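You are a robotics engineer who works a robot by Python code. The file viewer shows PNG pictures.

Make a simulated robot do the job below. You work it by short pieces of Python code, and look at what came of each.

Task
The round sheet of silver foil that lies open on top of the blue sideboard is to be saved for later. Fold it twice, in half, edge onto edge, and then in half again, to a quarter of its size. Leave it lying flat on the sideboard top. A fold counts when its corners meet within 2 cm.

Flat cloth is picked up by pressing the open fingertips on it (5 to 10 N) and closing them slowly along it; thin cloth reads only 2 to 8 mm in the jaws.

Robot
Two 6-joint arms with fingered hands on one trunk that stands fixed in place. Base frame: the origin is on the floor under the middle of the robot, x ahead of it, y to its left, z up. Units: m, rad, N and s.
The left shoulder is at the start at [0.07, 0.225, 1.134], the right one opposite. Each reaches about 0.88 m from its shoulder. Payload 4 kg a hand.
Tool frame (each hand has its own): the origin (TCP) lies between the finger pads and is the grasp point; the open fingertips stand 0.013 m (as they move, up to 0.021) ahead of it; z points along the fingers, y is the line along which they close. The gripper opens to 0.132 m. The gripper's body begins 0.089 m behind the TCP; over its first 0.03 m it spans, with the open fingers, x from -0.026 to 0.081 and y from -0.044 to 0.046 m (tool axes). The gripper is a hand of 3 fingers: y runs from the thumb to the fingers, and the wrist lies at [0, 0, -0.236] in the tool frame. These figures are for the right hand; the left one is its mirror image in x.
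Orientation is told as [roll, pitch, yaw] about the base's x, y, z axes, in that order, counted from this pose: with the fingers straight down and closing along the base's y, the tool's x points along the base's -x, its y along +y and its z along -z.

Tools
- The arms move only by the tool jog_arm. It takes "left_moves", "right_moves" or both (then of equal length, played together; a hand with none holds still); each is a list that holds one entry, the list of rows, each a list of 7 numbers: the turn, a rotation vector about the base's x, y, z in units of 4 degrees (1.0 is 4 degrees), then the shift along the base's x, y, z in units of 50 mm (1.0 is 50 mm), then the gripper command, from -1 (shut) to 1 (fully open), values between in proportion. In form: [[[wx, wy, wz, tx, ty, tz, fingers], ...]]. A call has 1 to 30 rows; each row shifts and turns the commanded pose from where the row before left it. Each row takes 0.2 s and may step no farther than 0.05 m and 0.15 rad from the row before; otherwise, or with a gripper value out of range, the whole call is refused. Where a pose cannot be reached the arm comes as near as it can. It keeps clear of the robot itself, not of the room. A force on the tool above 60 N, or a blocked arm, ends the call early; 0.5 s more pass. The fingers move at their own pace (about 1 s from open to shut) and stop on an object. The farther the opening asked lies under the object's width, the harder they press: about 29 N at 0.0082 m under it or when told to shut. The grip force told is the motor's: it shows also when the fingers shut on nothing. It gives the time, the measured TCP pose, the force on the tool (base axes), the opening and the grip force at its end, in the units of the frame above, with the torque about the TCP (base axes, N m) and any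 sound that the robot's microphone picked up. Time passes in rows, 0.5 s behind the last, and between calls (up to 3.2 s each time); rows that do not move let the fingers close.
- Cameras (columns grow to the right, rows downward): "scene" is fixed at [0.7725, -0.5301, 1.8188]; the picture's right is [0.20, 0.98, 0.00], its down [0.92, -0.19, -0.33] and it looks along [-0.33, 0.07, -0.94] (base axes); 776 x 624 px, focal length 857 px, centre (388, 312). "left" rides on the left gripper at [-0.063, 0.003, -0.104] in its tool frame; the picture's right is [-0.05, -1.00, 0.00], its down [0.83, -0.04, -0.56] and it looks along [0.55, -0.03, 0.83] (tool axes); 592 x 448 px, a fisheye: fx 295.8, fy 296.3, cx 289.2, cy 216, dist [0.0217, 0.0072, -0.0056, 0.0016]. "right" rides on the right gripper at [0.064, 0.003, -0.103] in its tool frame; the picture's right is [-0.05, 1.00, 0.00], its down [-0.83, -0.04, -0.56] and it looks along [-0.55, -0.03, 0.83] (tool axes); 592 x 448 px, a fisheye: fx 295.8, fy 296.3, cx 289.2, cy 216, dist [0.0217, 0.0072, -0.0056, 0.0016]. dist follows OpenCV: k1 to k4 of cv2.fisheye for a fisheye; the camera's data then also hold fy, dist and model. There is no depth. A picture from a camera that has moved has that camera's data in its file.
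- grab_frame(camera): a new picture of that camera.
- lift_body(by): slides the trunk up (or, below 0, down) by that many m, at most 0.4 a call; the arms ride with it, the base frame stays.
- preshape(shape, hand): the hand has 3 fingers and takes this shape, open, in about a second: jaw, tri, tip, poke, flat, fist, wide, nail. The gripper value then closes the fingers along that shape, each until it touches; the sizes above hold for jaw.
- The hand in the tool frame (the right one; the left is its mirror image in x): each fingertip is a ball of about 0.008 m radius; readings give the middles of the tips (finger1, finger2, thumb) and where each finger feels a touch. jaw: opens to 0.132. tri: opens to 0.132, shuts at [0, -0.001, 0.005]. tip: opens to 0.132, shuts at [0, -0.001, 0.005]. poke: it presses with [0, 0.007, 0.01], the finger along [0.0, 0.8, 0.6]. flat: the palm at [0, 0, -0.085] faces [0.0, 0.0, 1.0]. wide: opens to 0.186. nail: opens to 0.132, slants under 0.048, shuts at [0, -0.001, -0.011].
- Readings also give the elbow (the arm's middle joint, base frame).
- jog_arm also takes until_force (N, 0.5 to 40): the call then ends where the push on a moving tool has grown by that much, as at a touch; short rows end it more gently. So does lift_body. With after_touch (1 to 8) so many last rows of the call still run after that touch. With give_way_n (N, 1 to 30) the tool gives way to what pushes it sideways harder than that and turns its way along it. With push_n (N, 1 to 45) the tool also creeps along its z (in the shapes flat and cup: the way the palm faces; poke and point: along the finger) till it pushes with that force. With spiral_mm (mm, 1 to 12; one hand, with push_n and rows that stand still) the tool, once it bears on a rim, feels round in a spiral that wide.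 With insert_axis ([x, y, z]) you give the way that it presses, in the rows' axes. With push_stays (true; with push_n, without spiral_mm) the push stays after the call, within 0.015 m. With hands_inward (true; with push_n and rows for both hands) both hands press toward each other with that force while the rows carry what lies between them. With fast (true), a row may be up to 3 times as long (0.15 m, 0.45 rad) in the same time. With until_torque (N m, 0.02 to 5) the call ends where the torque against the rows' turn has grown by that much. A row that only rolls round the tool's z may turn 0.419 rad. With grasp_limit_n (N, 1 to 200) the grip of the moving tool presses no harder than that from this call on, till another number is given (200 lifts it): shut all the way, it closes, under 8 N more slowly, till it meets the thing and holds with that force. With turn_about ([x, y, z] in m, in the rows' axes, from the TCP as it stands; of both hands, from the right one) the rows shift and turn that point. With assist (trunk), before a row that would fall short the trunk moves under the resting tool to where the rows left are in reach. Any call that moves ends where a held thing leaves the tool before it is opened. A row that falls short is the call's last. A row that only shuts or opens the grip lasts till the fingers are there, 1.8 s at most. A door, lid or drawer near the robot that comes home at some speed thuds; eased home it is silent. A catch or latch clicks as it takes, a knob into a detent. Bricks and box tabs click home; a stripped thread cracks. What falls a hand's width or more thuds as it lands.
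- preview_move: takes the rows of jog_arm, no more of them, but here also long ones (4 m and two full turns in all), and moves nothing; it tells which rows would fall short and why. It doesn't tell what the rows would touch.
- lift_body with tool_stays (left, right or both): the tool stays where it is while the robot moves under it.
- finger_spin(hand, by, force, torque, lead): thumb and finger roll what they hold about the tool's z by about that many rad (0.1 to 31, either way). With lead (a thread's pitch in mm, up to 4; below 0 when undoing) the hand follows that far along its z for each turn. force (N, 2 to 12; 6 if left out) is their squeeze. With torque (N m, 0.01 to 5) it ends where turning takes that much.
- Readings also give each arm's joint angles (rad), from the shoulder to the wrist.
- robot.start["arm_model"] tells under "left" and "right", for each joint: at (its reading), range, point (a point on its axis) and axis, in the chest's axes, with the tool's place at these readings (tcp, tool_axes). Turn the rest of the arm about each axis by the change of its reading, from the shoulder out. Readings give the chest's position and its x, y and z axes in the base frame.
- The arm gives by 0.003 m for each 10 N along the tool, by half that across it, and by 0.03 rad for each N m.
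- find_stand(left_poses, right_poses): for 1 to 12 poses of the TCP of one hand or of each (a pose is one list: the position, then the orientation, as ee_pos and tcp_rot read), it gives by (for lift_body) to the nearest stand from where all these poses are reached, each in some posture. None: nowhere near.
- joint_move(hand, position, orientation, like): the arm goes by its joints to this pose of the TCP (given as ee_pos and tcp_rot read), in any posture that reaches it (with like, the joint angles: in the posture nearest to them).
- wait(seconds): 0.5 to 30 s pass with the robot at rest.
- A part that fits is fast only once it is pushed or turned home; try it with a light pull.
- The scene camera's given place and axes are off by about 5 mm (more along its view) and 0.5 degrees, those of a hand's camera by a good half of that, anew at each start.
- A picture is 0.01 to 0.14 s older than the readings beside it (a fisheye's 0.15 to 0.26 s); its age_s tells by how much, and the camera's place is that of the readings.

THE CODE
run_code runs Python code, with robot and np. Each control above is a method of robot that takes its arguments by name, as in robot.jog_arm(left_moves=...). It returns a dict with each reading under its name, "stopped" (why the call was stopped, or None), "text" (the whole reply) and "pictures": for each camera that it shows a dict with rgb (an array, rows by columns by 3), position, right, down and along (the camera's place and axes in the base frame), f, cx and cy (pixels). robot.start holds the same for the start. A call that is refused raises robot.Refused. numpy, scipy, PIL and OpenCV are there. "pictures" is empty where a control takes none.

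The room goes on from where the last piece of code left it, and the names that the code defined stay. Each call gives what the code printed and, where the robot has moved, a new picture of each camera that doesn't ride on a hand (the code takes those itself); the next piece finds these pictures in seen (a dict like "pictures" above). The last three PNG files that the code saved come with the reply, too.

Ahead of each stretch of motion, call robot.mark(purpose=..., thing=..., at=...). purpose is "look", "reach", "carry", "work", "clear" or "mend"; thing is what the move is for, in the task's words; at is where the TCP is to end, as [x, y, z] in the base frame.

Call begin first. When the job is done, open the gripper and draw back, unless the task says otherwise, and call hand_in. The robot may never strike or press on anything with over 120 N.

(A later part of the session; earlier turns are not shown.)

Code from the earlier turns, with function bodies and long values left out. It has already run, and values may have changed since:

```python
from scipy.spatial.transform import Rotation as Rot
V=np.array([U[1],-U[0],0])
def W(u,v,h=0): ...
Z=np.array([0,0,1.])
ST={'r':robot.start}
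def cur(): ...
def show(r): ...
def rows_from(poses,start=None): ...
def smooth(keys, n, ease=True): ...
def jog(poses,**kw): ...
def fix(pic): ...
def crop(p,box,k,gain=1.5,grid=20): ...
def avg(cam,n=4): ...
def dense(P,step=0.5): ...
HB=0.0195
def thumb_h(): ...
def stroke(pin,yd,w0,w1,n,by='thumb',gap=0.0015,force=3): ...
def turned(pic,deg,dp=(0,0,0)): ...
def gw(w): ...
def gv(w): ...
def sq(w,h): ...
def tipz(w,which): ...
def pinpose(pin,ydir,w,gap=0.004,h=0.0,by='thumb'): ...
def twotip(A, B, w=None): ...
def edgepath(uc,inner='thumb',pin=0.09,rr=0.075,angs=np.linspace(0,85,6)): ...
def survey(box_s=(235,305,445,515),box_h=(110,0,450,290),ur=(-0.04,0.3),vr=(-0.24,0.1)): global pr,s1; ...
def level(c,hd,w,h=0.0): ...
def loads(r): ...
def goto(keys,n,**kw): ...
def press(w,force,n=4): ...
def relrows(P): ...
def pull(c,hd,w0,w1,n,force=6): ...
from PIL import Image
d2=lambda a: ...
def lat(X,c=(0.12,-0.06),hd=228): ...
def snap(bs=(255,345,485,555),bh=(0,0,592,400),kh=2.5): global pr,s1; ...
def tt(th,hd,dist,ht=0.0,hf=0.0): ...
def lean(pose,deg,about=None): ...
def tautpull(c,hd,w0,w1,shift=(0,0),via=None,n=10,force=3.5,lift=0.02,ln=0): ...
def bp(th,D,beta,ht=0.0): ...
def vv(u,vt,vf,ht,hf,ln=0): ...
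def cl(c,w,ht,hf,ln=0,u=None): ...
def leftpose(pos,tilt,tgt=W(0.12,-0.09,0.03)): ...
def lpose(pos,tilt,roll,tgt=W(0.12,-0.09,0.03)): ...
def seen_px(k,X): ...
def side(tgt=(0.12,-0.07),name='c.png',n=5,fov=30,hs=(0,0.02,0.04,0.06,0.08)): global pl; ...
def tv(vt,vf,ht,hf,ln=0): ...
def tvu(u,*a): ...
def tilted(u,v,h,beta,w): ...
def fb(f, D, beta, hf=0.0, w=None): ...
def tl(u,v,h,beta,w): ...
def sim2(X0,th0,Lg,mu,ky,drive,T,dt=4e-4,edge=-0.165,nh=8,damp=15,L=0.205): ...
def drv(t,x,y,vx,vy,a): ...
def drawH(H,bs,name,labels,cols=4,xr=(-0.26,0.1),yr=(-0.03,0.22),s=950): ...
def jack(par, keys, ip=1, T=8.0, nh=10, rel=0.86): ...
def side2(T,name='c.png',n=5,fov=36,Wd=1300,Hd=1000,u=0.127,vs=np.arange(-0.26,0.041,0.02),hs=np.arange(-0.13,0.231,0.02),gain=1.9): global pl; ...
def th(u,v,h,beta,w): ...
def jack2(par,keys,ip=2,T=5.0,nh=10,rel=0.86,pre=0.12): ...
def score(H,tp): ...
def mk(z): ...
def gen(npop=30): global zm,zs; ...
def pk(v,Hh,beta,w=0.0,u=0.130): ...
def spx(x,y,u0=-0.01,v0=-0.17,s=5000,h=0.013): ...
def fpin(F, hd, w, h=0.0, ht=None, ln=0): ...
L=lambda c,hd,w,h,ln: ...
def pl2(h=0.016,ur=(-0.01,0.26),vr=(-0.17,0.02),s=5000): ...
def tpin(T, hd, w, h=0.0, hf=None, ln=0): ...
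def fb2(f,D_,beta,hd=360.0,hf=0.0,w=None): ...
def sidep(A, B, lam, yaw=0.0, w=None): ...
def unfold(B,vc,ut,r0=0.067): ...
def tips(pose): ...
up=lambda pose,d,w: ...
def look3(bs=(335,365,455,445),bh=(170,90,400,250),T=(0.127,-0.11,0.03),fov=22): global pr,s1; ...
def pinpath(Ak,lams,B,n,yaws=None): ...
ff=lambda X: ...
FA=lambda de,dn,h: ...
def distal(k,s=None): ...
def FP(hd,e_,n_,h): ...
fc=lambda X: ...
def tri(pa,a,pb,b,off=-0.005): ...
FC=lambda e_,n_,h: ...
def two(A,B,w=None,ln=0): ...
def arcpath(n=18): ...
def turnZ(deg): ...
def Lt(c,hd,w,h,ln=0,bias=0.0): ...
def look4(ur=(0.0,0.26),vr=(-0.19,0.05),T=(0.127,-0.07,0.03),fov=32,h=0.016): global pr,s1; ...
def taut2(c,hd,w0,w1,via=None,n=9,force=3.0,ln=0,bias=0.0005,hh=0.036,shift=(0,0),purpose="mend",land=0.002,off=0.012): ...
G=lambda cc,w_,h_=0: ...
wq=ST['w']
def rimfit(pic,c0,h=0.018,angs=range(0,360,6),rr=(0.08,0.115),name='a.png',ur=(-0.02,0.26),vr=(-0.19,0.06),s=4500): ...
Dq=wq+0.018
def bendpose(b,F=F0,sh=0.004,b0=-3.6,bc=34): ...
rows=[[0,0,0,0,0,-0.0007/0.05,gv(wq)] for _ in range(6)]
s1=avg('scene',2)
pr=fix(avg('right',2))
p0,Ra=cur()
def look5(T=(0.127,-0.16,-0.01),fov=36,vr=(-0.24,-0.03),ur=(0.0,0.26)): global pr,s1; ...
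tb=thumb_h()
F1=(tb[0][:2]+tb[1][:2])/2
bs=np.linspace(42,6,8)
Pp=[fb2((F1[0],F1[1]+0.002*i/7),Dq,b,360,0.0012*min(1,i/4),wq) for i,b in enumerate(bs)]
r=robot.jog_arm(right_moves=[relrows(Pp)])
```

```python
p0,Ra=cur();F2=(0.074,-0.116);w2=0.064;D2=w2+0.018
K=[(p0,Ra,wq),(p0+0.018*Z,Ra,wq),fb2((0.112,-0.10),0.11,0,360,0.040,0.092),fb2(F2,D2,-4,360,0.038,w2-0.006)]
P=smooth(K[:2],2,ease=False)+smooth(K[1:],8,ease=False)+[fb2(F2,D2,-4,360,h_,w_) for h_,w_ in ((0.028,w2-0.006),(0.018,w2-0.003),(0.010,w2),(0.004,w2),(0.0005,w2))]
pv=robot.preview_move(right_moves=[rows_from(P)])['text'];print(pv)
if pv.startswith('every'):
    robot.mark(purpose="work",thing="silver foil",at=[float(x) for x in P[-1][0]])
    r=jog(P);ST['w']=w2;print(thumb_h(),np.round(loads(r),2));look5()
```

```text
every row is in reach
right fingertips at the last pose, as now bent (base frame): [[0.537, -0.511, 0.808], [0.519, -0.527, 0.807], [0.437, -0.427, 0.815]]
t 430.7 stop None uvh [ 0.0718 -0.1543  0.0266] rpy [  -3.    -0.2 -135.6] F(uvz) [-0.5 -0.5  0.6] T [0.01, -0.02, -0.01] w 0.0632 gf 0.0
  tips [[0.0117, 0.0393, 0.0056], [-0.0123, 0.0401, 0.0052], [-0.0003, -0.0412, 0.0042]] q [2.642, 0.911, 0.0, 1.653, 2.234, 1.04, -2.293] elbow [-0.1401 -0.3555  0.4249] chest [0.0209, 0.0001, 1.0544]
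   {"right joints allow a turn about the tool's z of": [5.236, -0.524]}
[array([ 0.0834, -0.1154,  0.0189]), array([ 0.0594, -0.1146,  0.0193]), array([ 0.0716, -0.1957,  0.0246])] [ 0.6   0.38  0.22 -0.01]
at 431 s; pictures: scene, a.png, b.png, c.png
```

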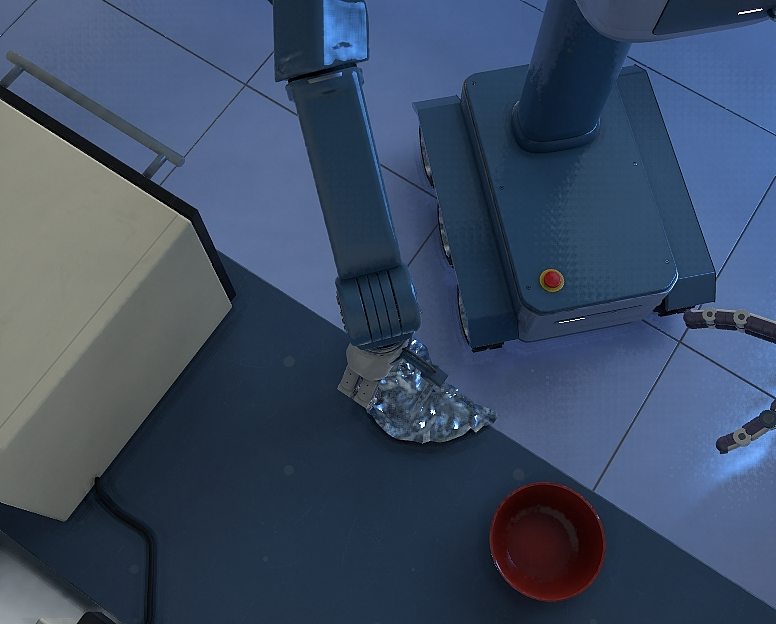

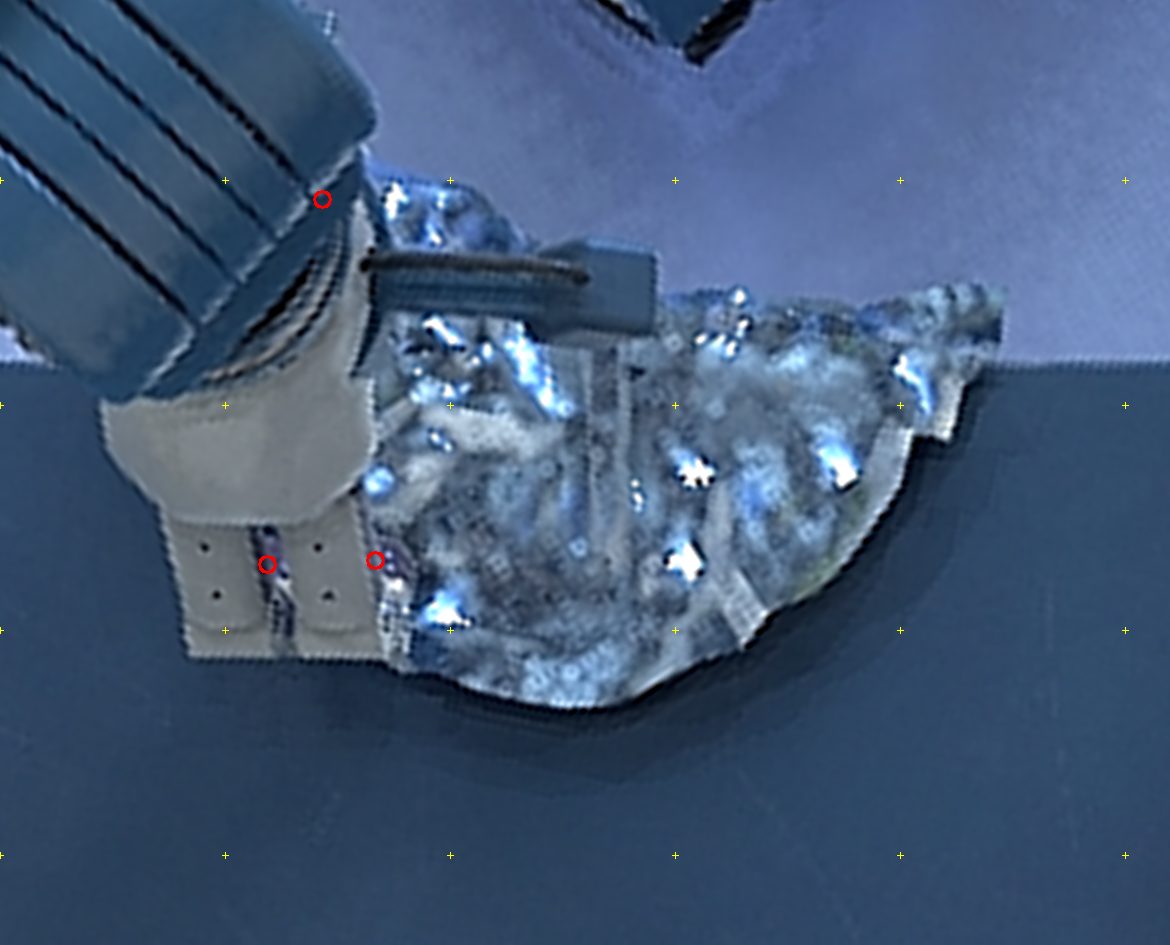

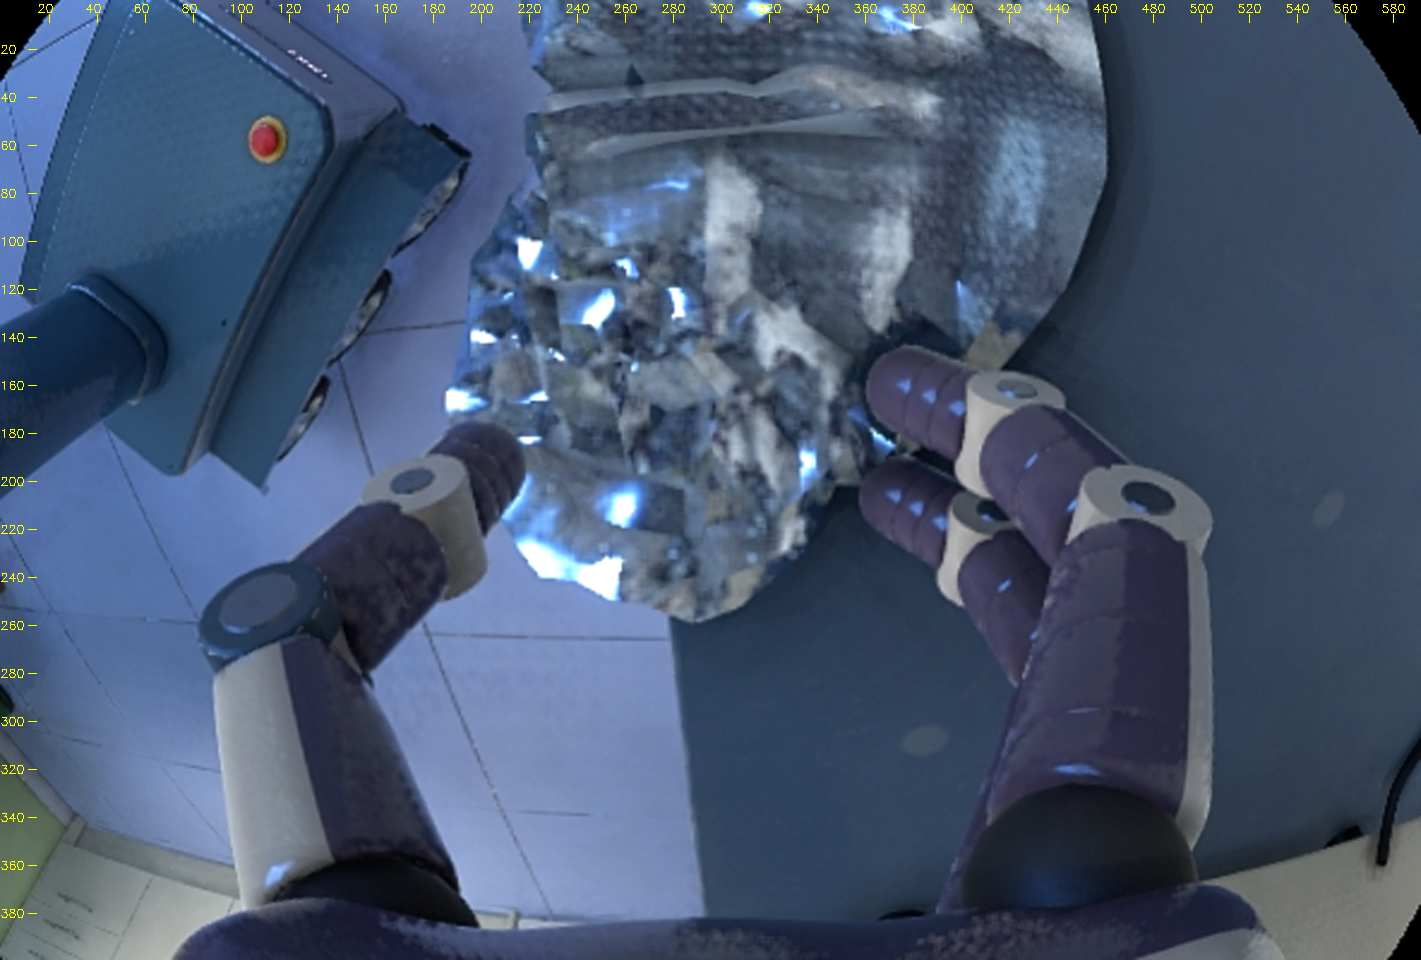

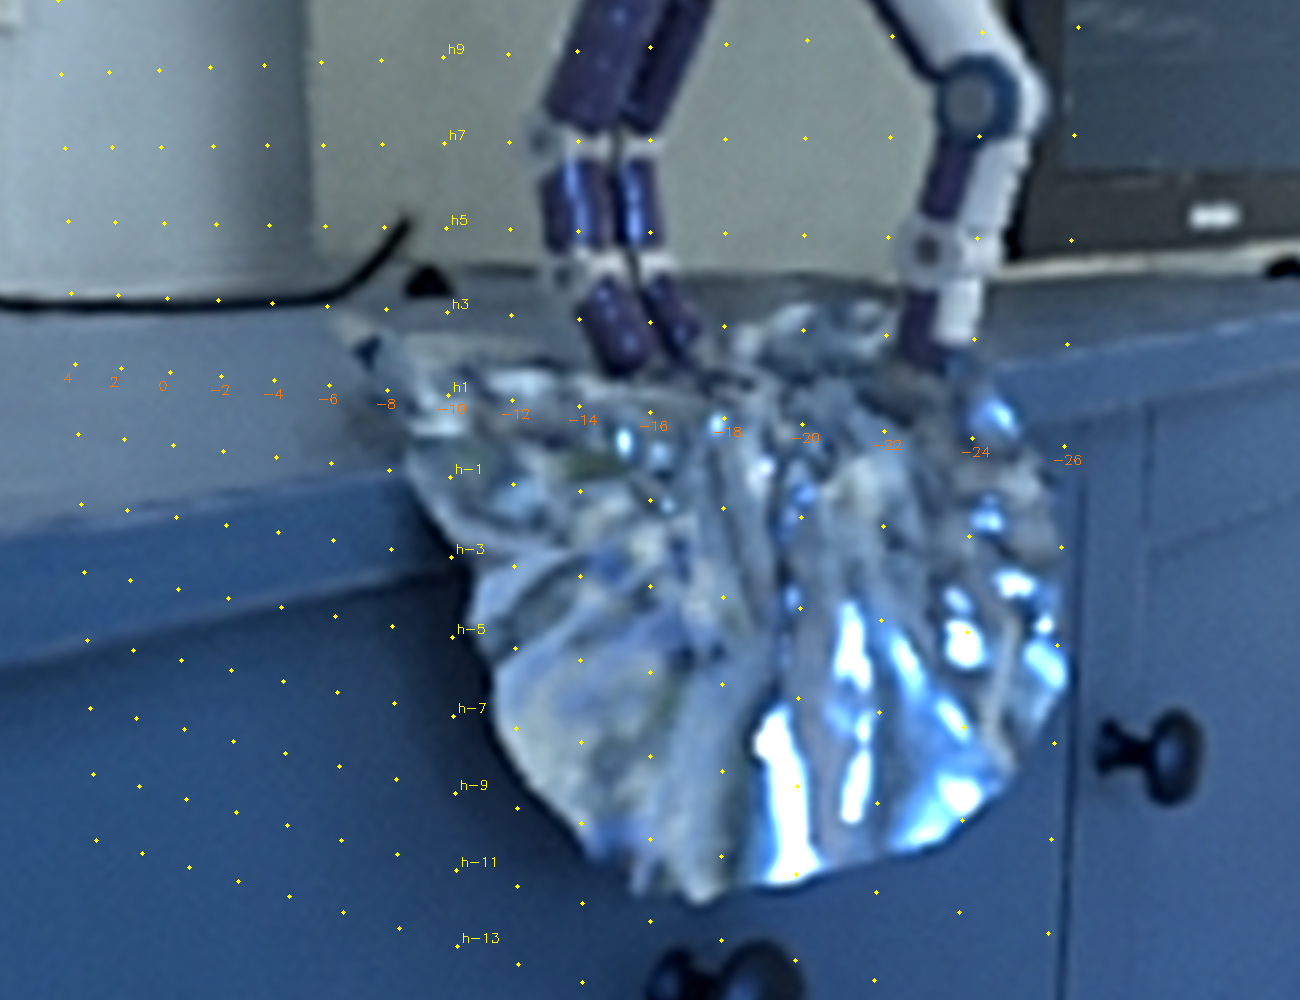

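```python
tb=thumb_h();F2=(tb[0][:2]+tb[1][:2])/2;print(F2)
ts=(0,0,0,0,0.15,0.35,0.55,0.75,0.9,1.0)
Pp=[fb2((F2[0]+0.003*t,F2[1]+0.015*t),D2+0.018*t,-4,360,0,w2+0.018*t) for t in ts]
robot.mark(purpose="work",thing="silver foil",at=[float(x) for x in Pp[-1][0]])
r=robot.jog_arm(right_moves=[relrows(Pp)],push_n=2.6);show(r);ST['w']=w2+0.018;print(thumb_h(),np.round(loads(r),2));look5()
```

```text
[ 0.0714 -0.115 ]
t 433.3 stop None uvh [ 0.0755 -0.1497  0.0278] rpy [  -2.9    0.  -135.5] F(uvz) [-1.8  0.2  2.6] T [-0.05, -0.09, -0.01] w 0.0861 gf 0.1
  tips [[0.0121, 0.0519, 0.0056], [-0.0124, 0.0519, 0.005], [-0.0008, -0.05, 0.0037]] q [2.615, 0.885, 0.0, 1.627, 2.272, 1.026, -2.318] elbow [-0.1311 -0.3535  0.4276] chest [0.0206, 0.0003, 1.0544]
   {"right joints allow a turn about the tool's z of": [5.411, -0.524]}
[array([ 0.0875, -0.0981,  0.0196]), array([ 0.063 , -0.0981,  0.0202]), array([ 0.0748, -0.1998,  0.0266])] [ 2.6   2.25  0.35 -0.1 ]
at 433 s; pictures: scene, a.png, b.png, c.png
```

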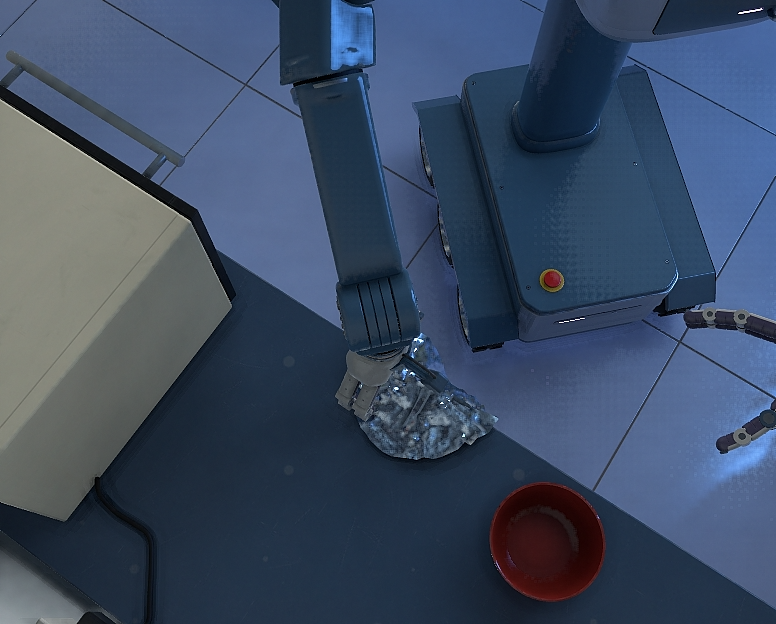

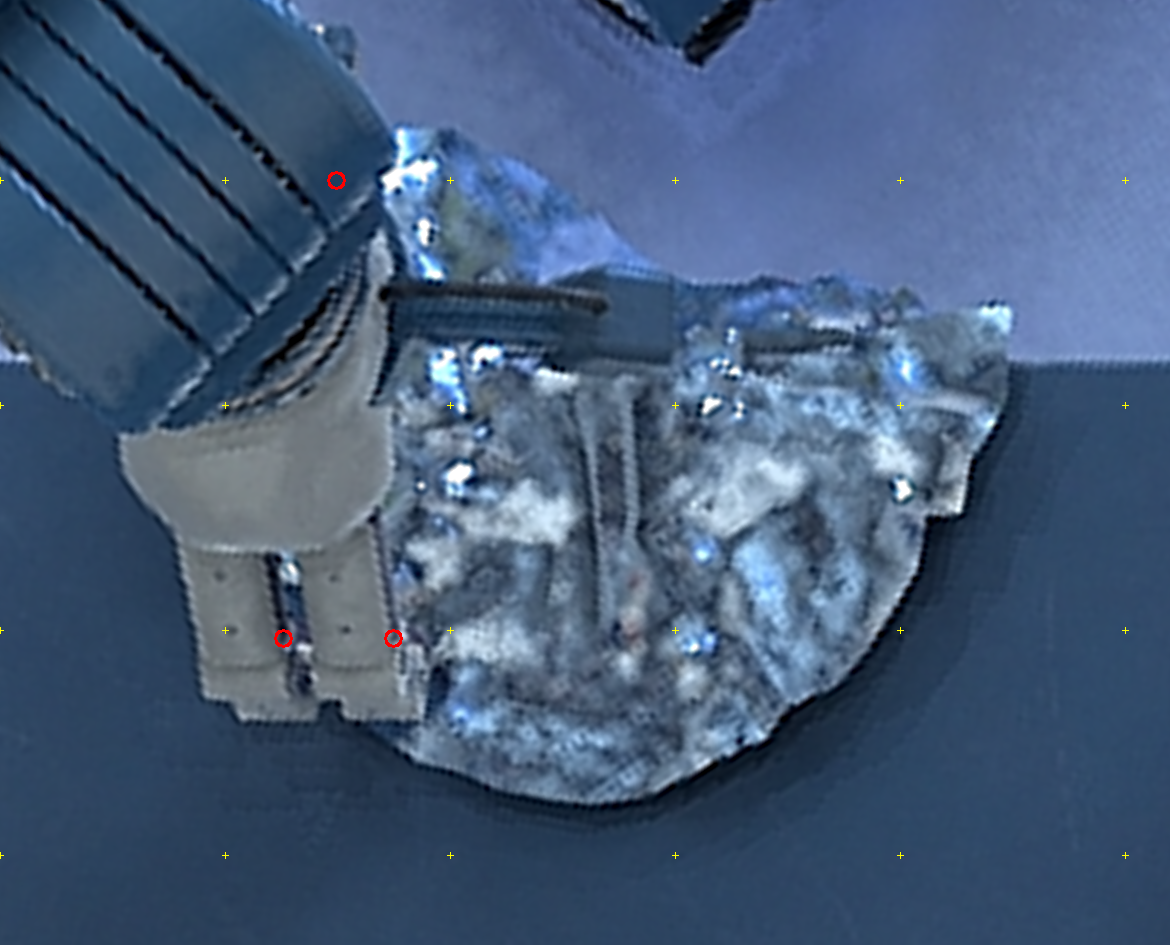

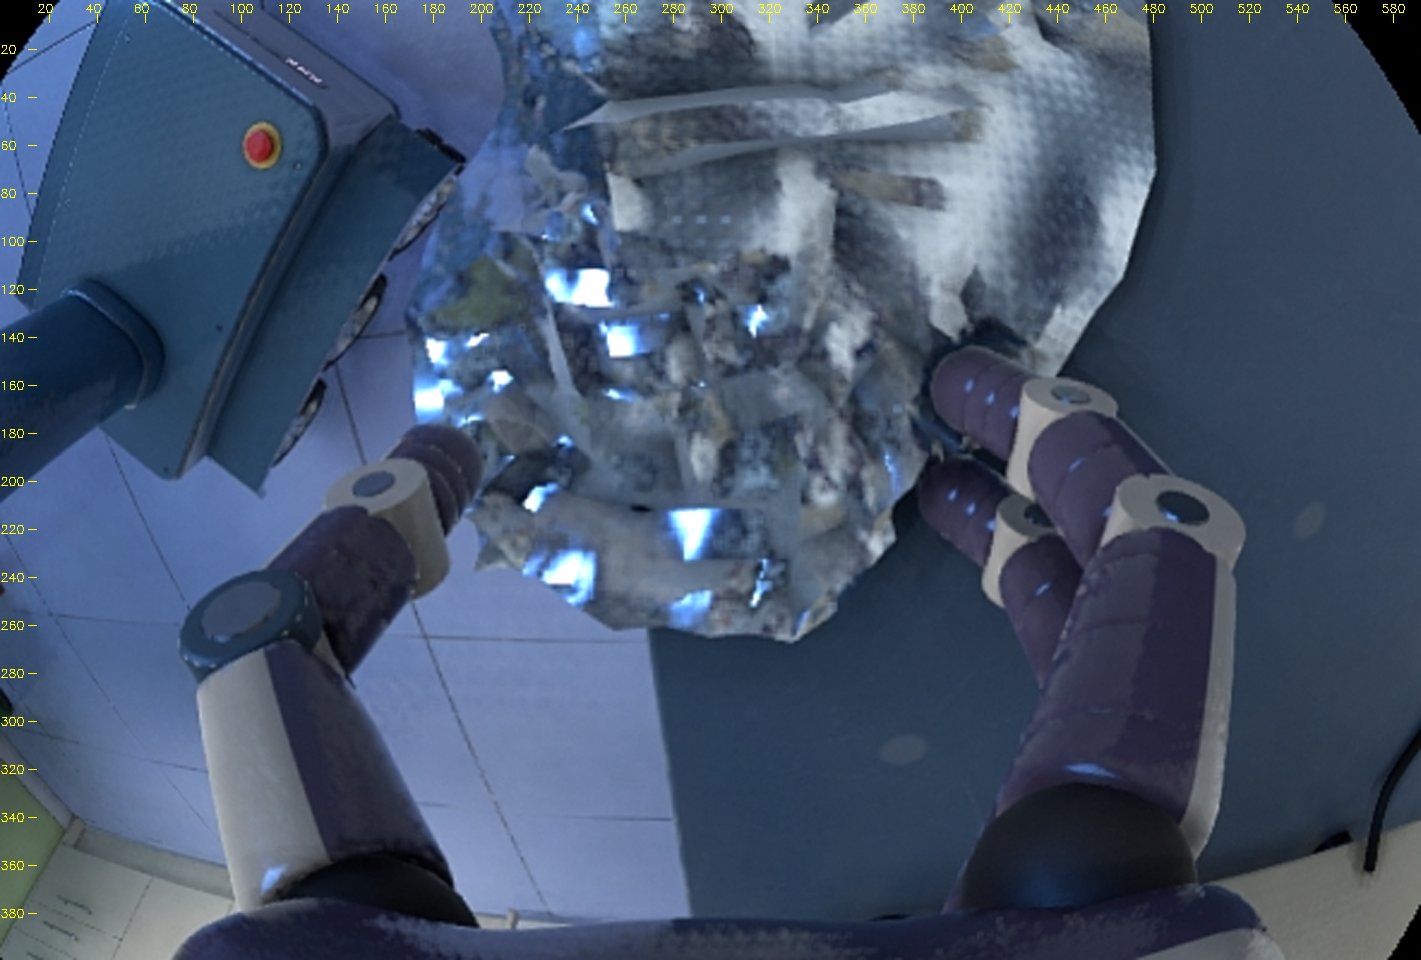

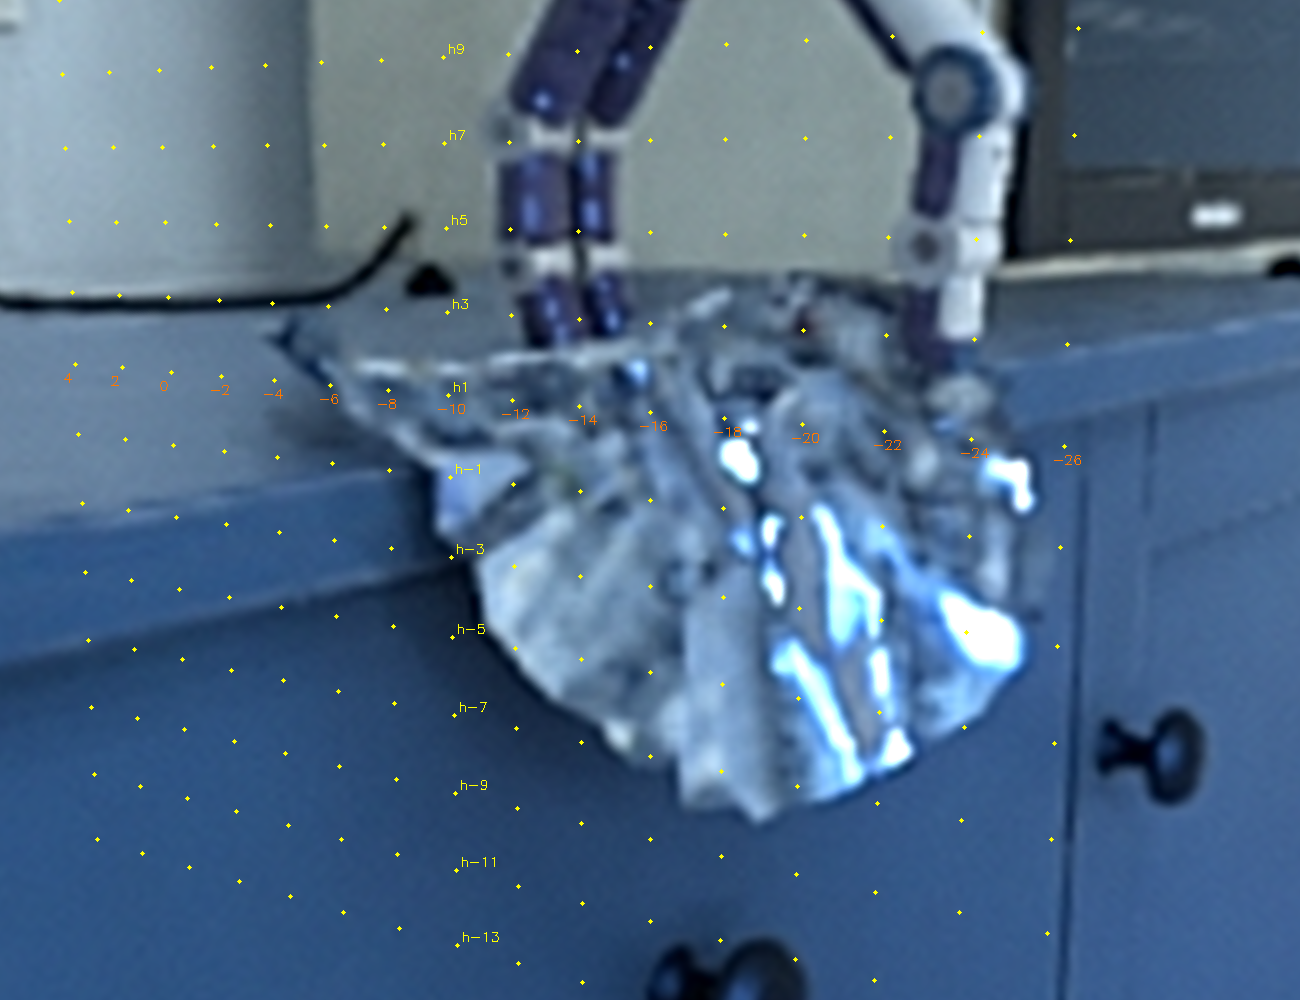

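```python
tb=thumb_h();F2=(tb[0][:2]+tb[1][:2])/2;w2=ST['w'];D2=0.103
def bp2(b,sh): return fb2((F2[0],F2[1]-sh-0.005*np.radians(b+4)),D2,b,360,-0.0015*max(b,0)/43,w2)
Pp=[bp2(-4,0),bp2(-2,0.002),bp2(1,0.0035)]+[bp2(b,0.004) for b in np.linspace(5,46,10)]
rows=relrows(Pp);pv=robot.preview_move(right_moves=[rows])['text'];print(pv)
if pv.startswith('every'):
    robot.mark(purpose="work",thing="silver foil",at=[float(x) for x in Pp[-1][0]])
    r=robot.jog_arm(right_moves=[rows],push_n=2.6,insert_axis=[0,0,-1]);show(r);print(thumb_h());look5()
```

```text
every row is in reach
right fingertips at the last pose, as now bent (base frame): [[0.528, -0.499, 0.806], [0.511, -0.515, 0.807], [0.47, -0.457, 0.733]]
t 436.2 stop None uvh [ 0.0759 -0.1455 -0.0147] rpy [  46.9   -0.3 -136. ] F(uvz) [-1.5 -0.5  1.9] T [-0.06, -0.07, -0.02] w 0.0827 gf 0.0
  tips [[0.0122, 0.0492, 0.0055], [-0.0121, 0.0496, 0.0054], [-0.0008, -0.05, 0.0037]] q [2.525, 1.052, 0.0, 2.244, 0.557, 1.131, -0.883] elbow [-0.1606 -0.3378  0.3784] chest [0.0209, 0.0005, 1.0544]
   {'right_touch': [None, [-0.0106, 0.0443, 0.0093], None], "right joints allow a turn about the tool's z of": [3.665, -2.094]}
[array([ 0.0878, -0.1078,  0.0174]), array([ 0.0635, -0.1078,  0.0179]), array([ 0.0753, -0.177 , -0.0537])]
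at 436 s; pictures: scene, a.png, b.png, c.png
```

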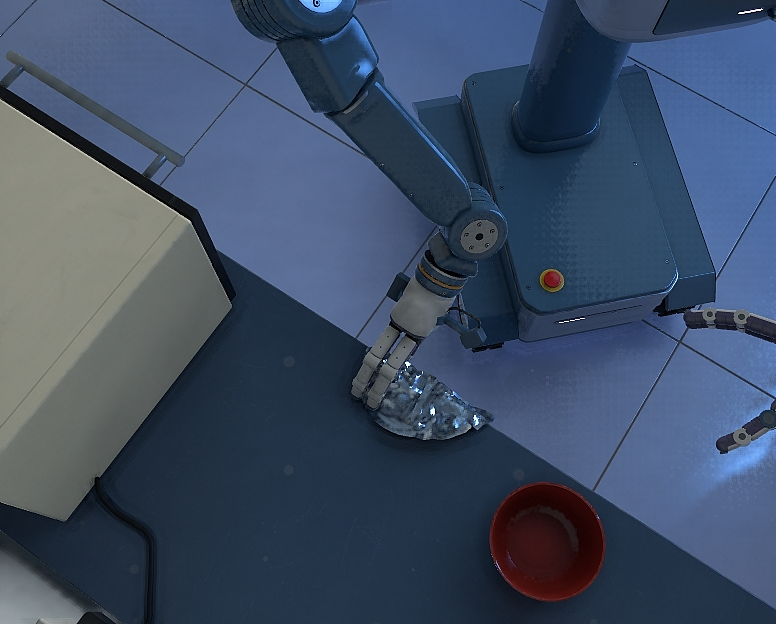

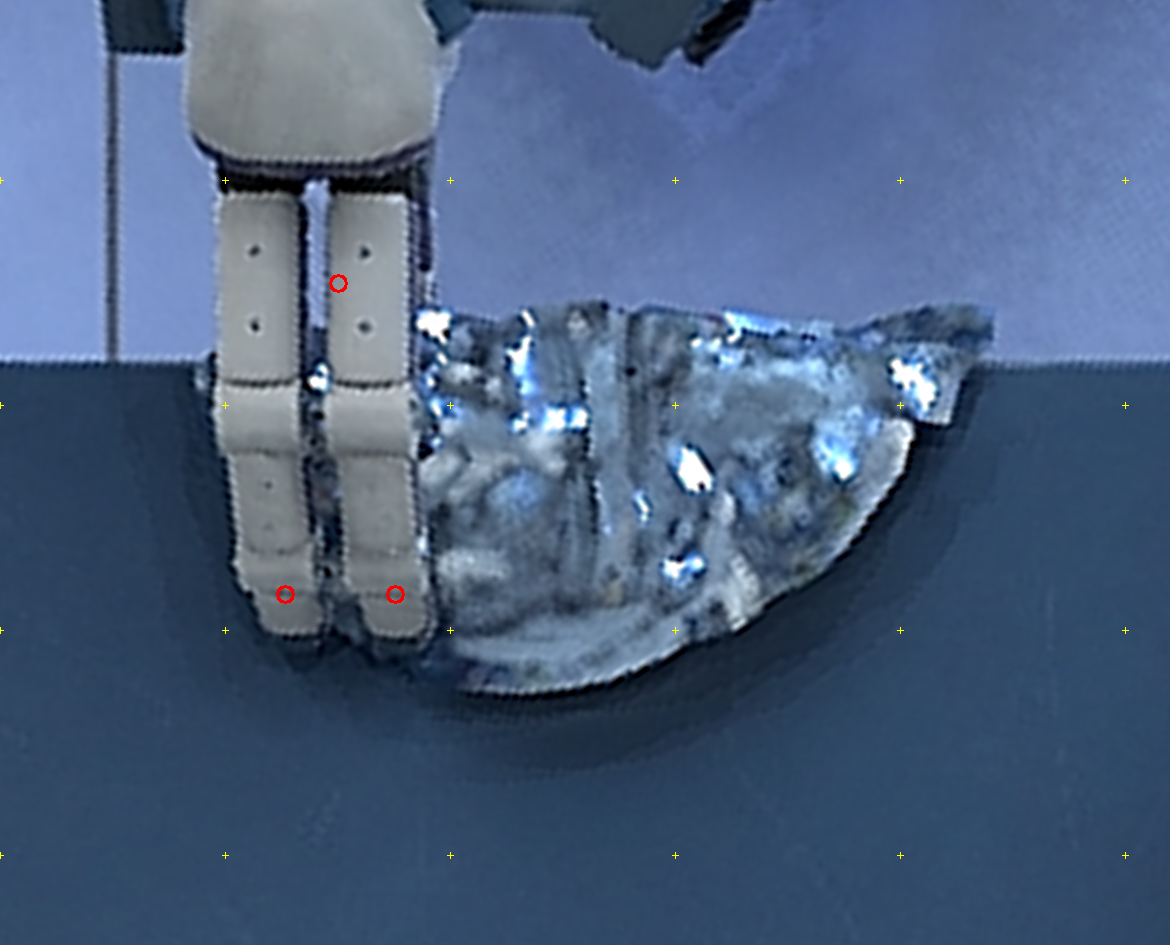

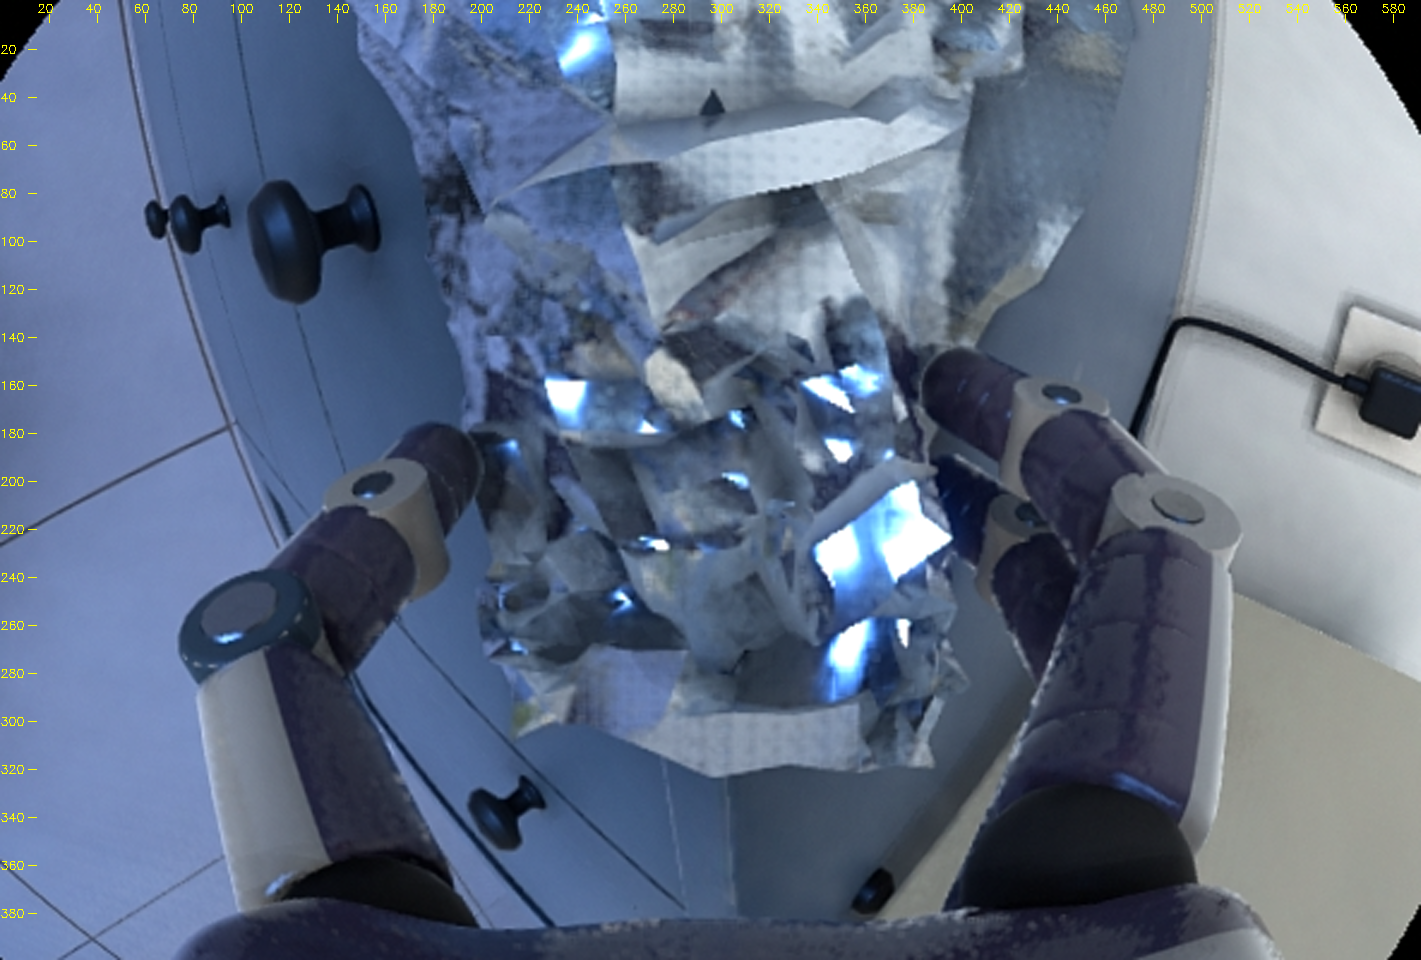

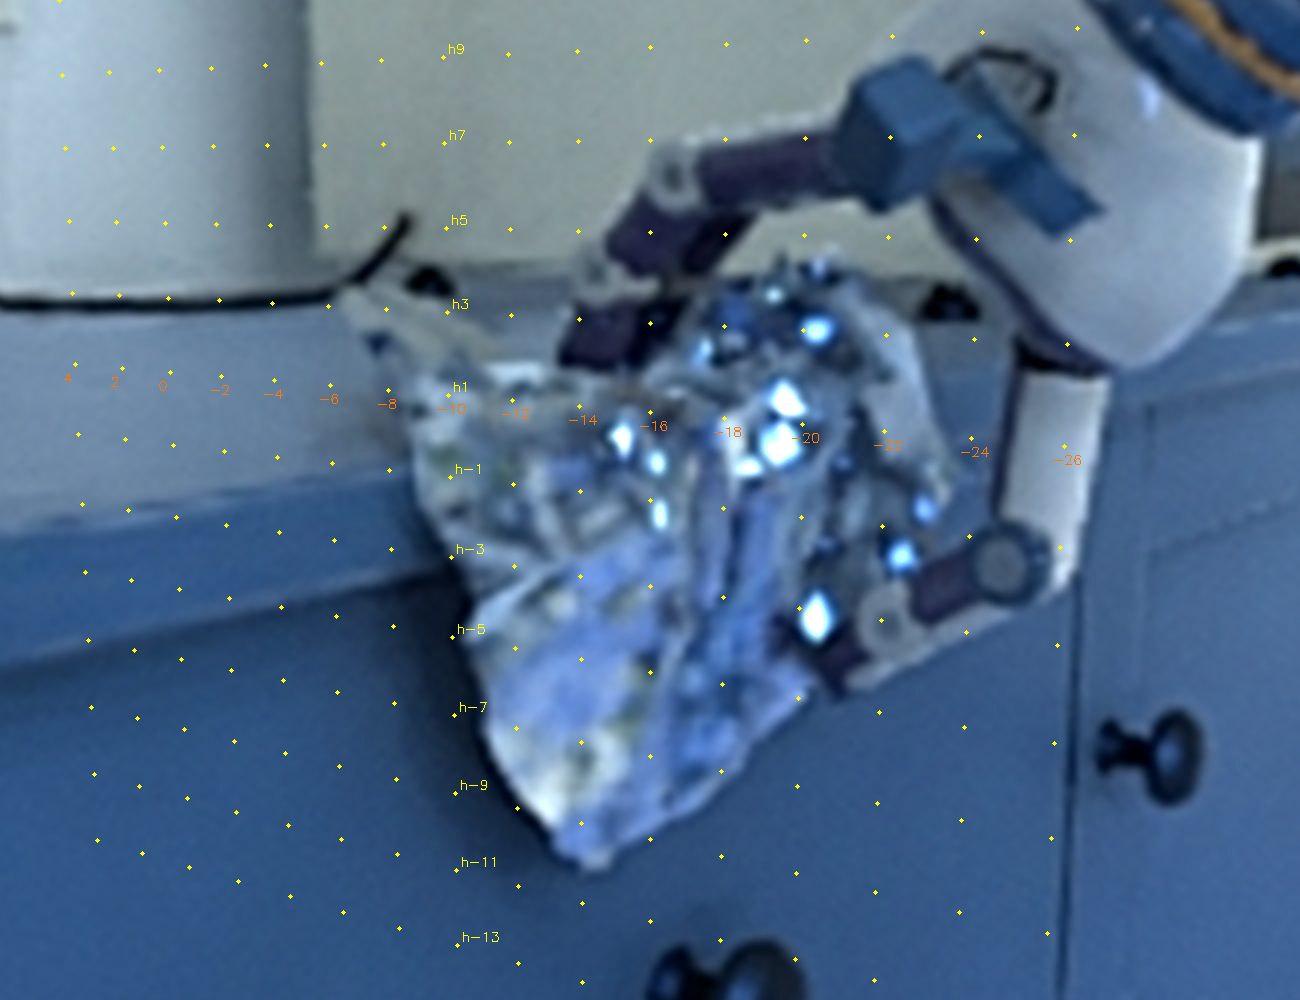

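```python
tb=thumb_h();F2=(tb[0][:2]+tb[1][:2])/2;f1=W(*tb[0])
def tiltV(pose,deg,about):
    Rr=Rot.from_rotvec(V*np.radians(deg)).as_matrix();return (about+Rr@(pose[0]-about),Rr@pose[1],pose[2])
def bp3(b,dv,tl_,hf=0.0):
    k=fb2((F2[0],F2[1]+dv),D2,b,360,hf,w2);f1_=W(F2[0]+0.012,F2[1]+dv,HB+hf);return tiltV(k,tl_,f1_)
for sg in (1,-1): print(sg,tips(bp3(46,0,5*sg))[:2])
sg=1 if tips(bp3(46,0,5))[1][2]>tips(bp3(46,0,5))[0][2] else -1
Pp=[bp3(46,0,0),bp3(46,0,2.5*sg),bp3(46,0,5*sg),bp3(46,0,5*sg),bp3(46,0,5*sg)]+[bp3(46-12*t,0.0135*t,5*sg,0.0004*t) for t in (0.15,0.35,0.55,0.75,0.9,1.0)]
rows=relrows(Pp);pv=robot.preview_move(right_moves=[rows])['text'];print(pv,tips(Pp[-1]))
if pv.startswith('every'):
    robot.mark(purpose="mend",thing="silver foil",at=[float(x) for x in Pp[-1][0]])
    r=robot.jog_arm(right_moves=[rows],push_n=2.4,insert_axis=[0,0,-1]);show(r);print(thumb_h());look5()
```

```text
1 [array([ 0.0877, -0.1088,  0.0184]), array([ 0.0638, -0.1088,  0.0163])]
-1 [array([ 0.0876, -0.1088,  0.0184]), array([ 0.0636, -0.1088,  0.0205])]
every row is in reach
right fingertips at the last pose, as now bent (base frame): [[0.536, -0.507, 0.808], [0.519, -0.524, 0.81], [0.466, -0.46, 0.753]] [array([ 0.0876, -0.0955,  0.0191]), array([ 0.0637, -0.0955,  0.0211]), array([ 0.0708, -0.1785, -0.0356])]
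t 438.6 stop None uvh [ 0.074  -0.14   -0.0057] rpy [  35.4   -4.8 -135.8] F(uvz) [-0.6 -0.6  6.1] T [-0.13, -0.26, 0.0] w 0.0823 gf 0.0
  tips [[0.0118, 0.0489, 0.0048], [-0.0119, 0.0494, 0.005], [-0.0008, -0.05, 0.0037]] q [2.618, 0.981, 0.0, 2.128, 0.97, 0.974, -1.211] elbow [-0.1526 -0.3495  0.4047] chest [0.0183, -0.0003, 1.0532]
   {'right_touch': [[0.0119, 0.0449, 0.0112], None, None], "right joints allow a turn about the tool's z of": [4.189, -1.745]}
[array([ 0.0875, -0.0973,  0.0176]), array([ 0.0639, -0.0969,  0.0198]), array([ 0.0708, -0.1786, -0.0375])]
at 439 s; pictures: scene, a.png, b.png, c.png
```

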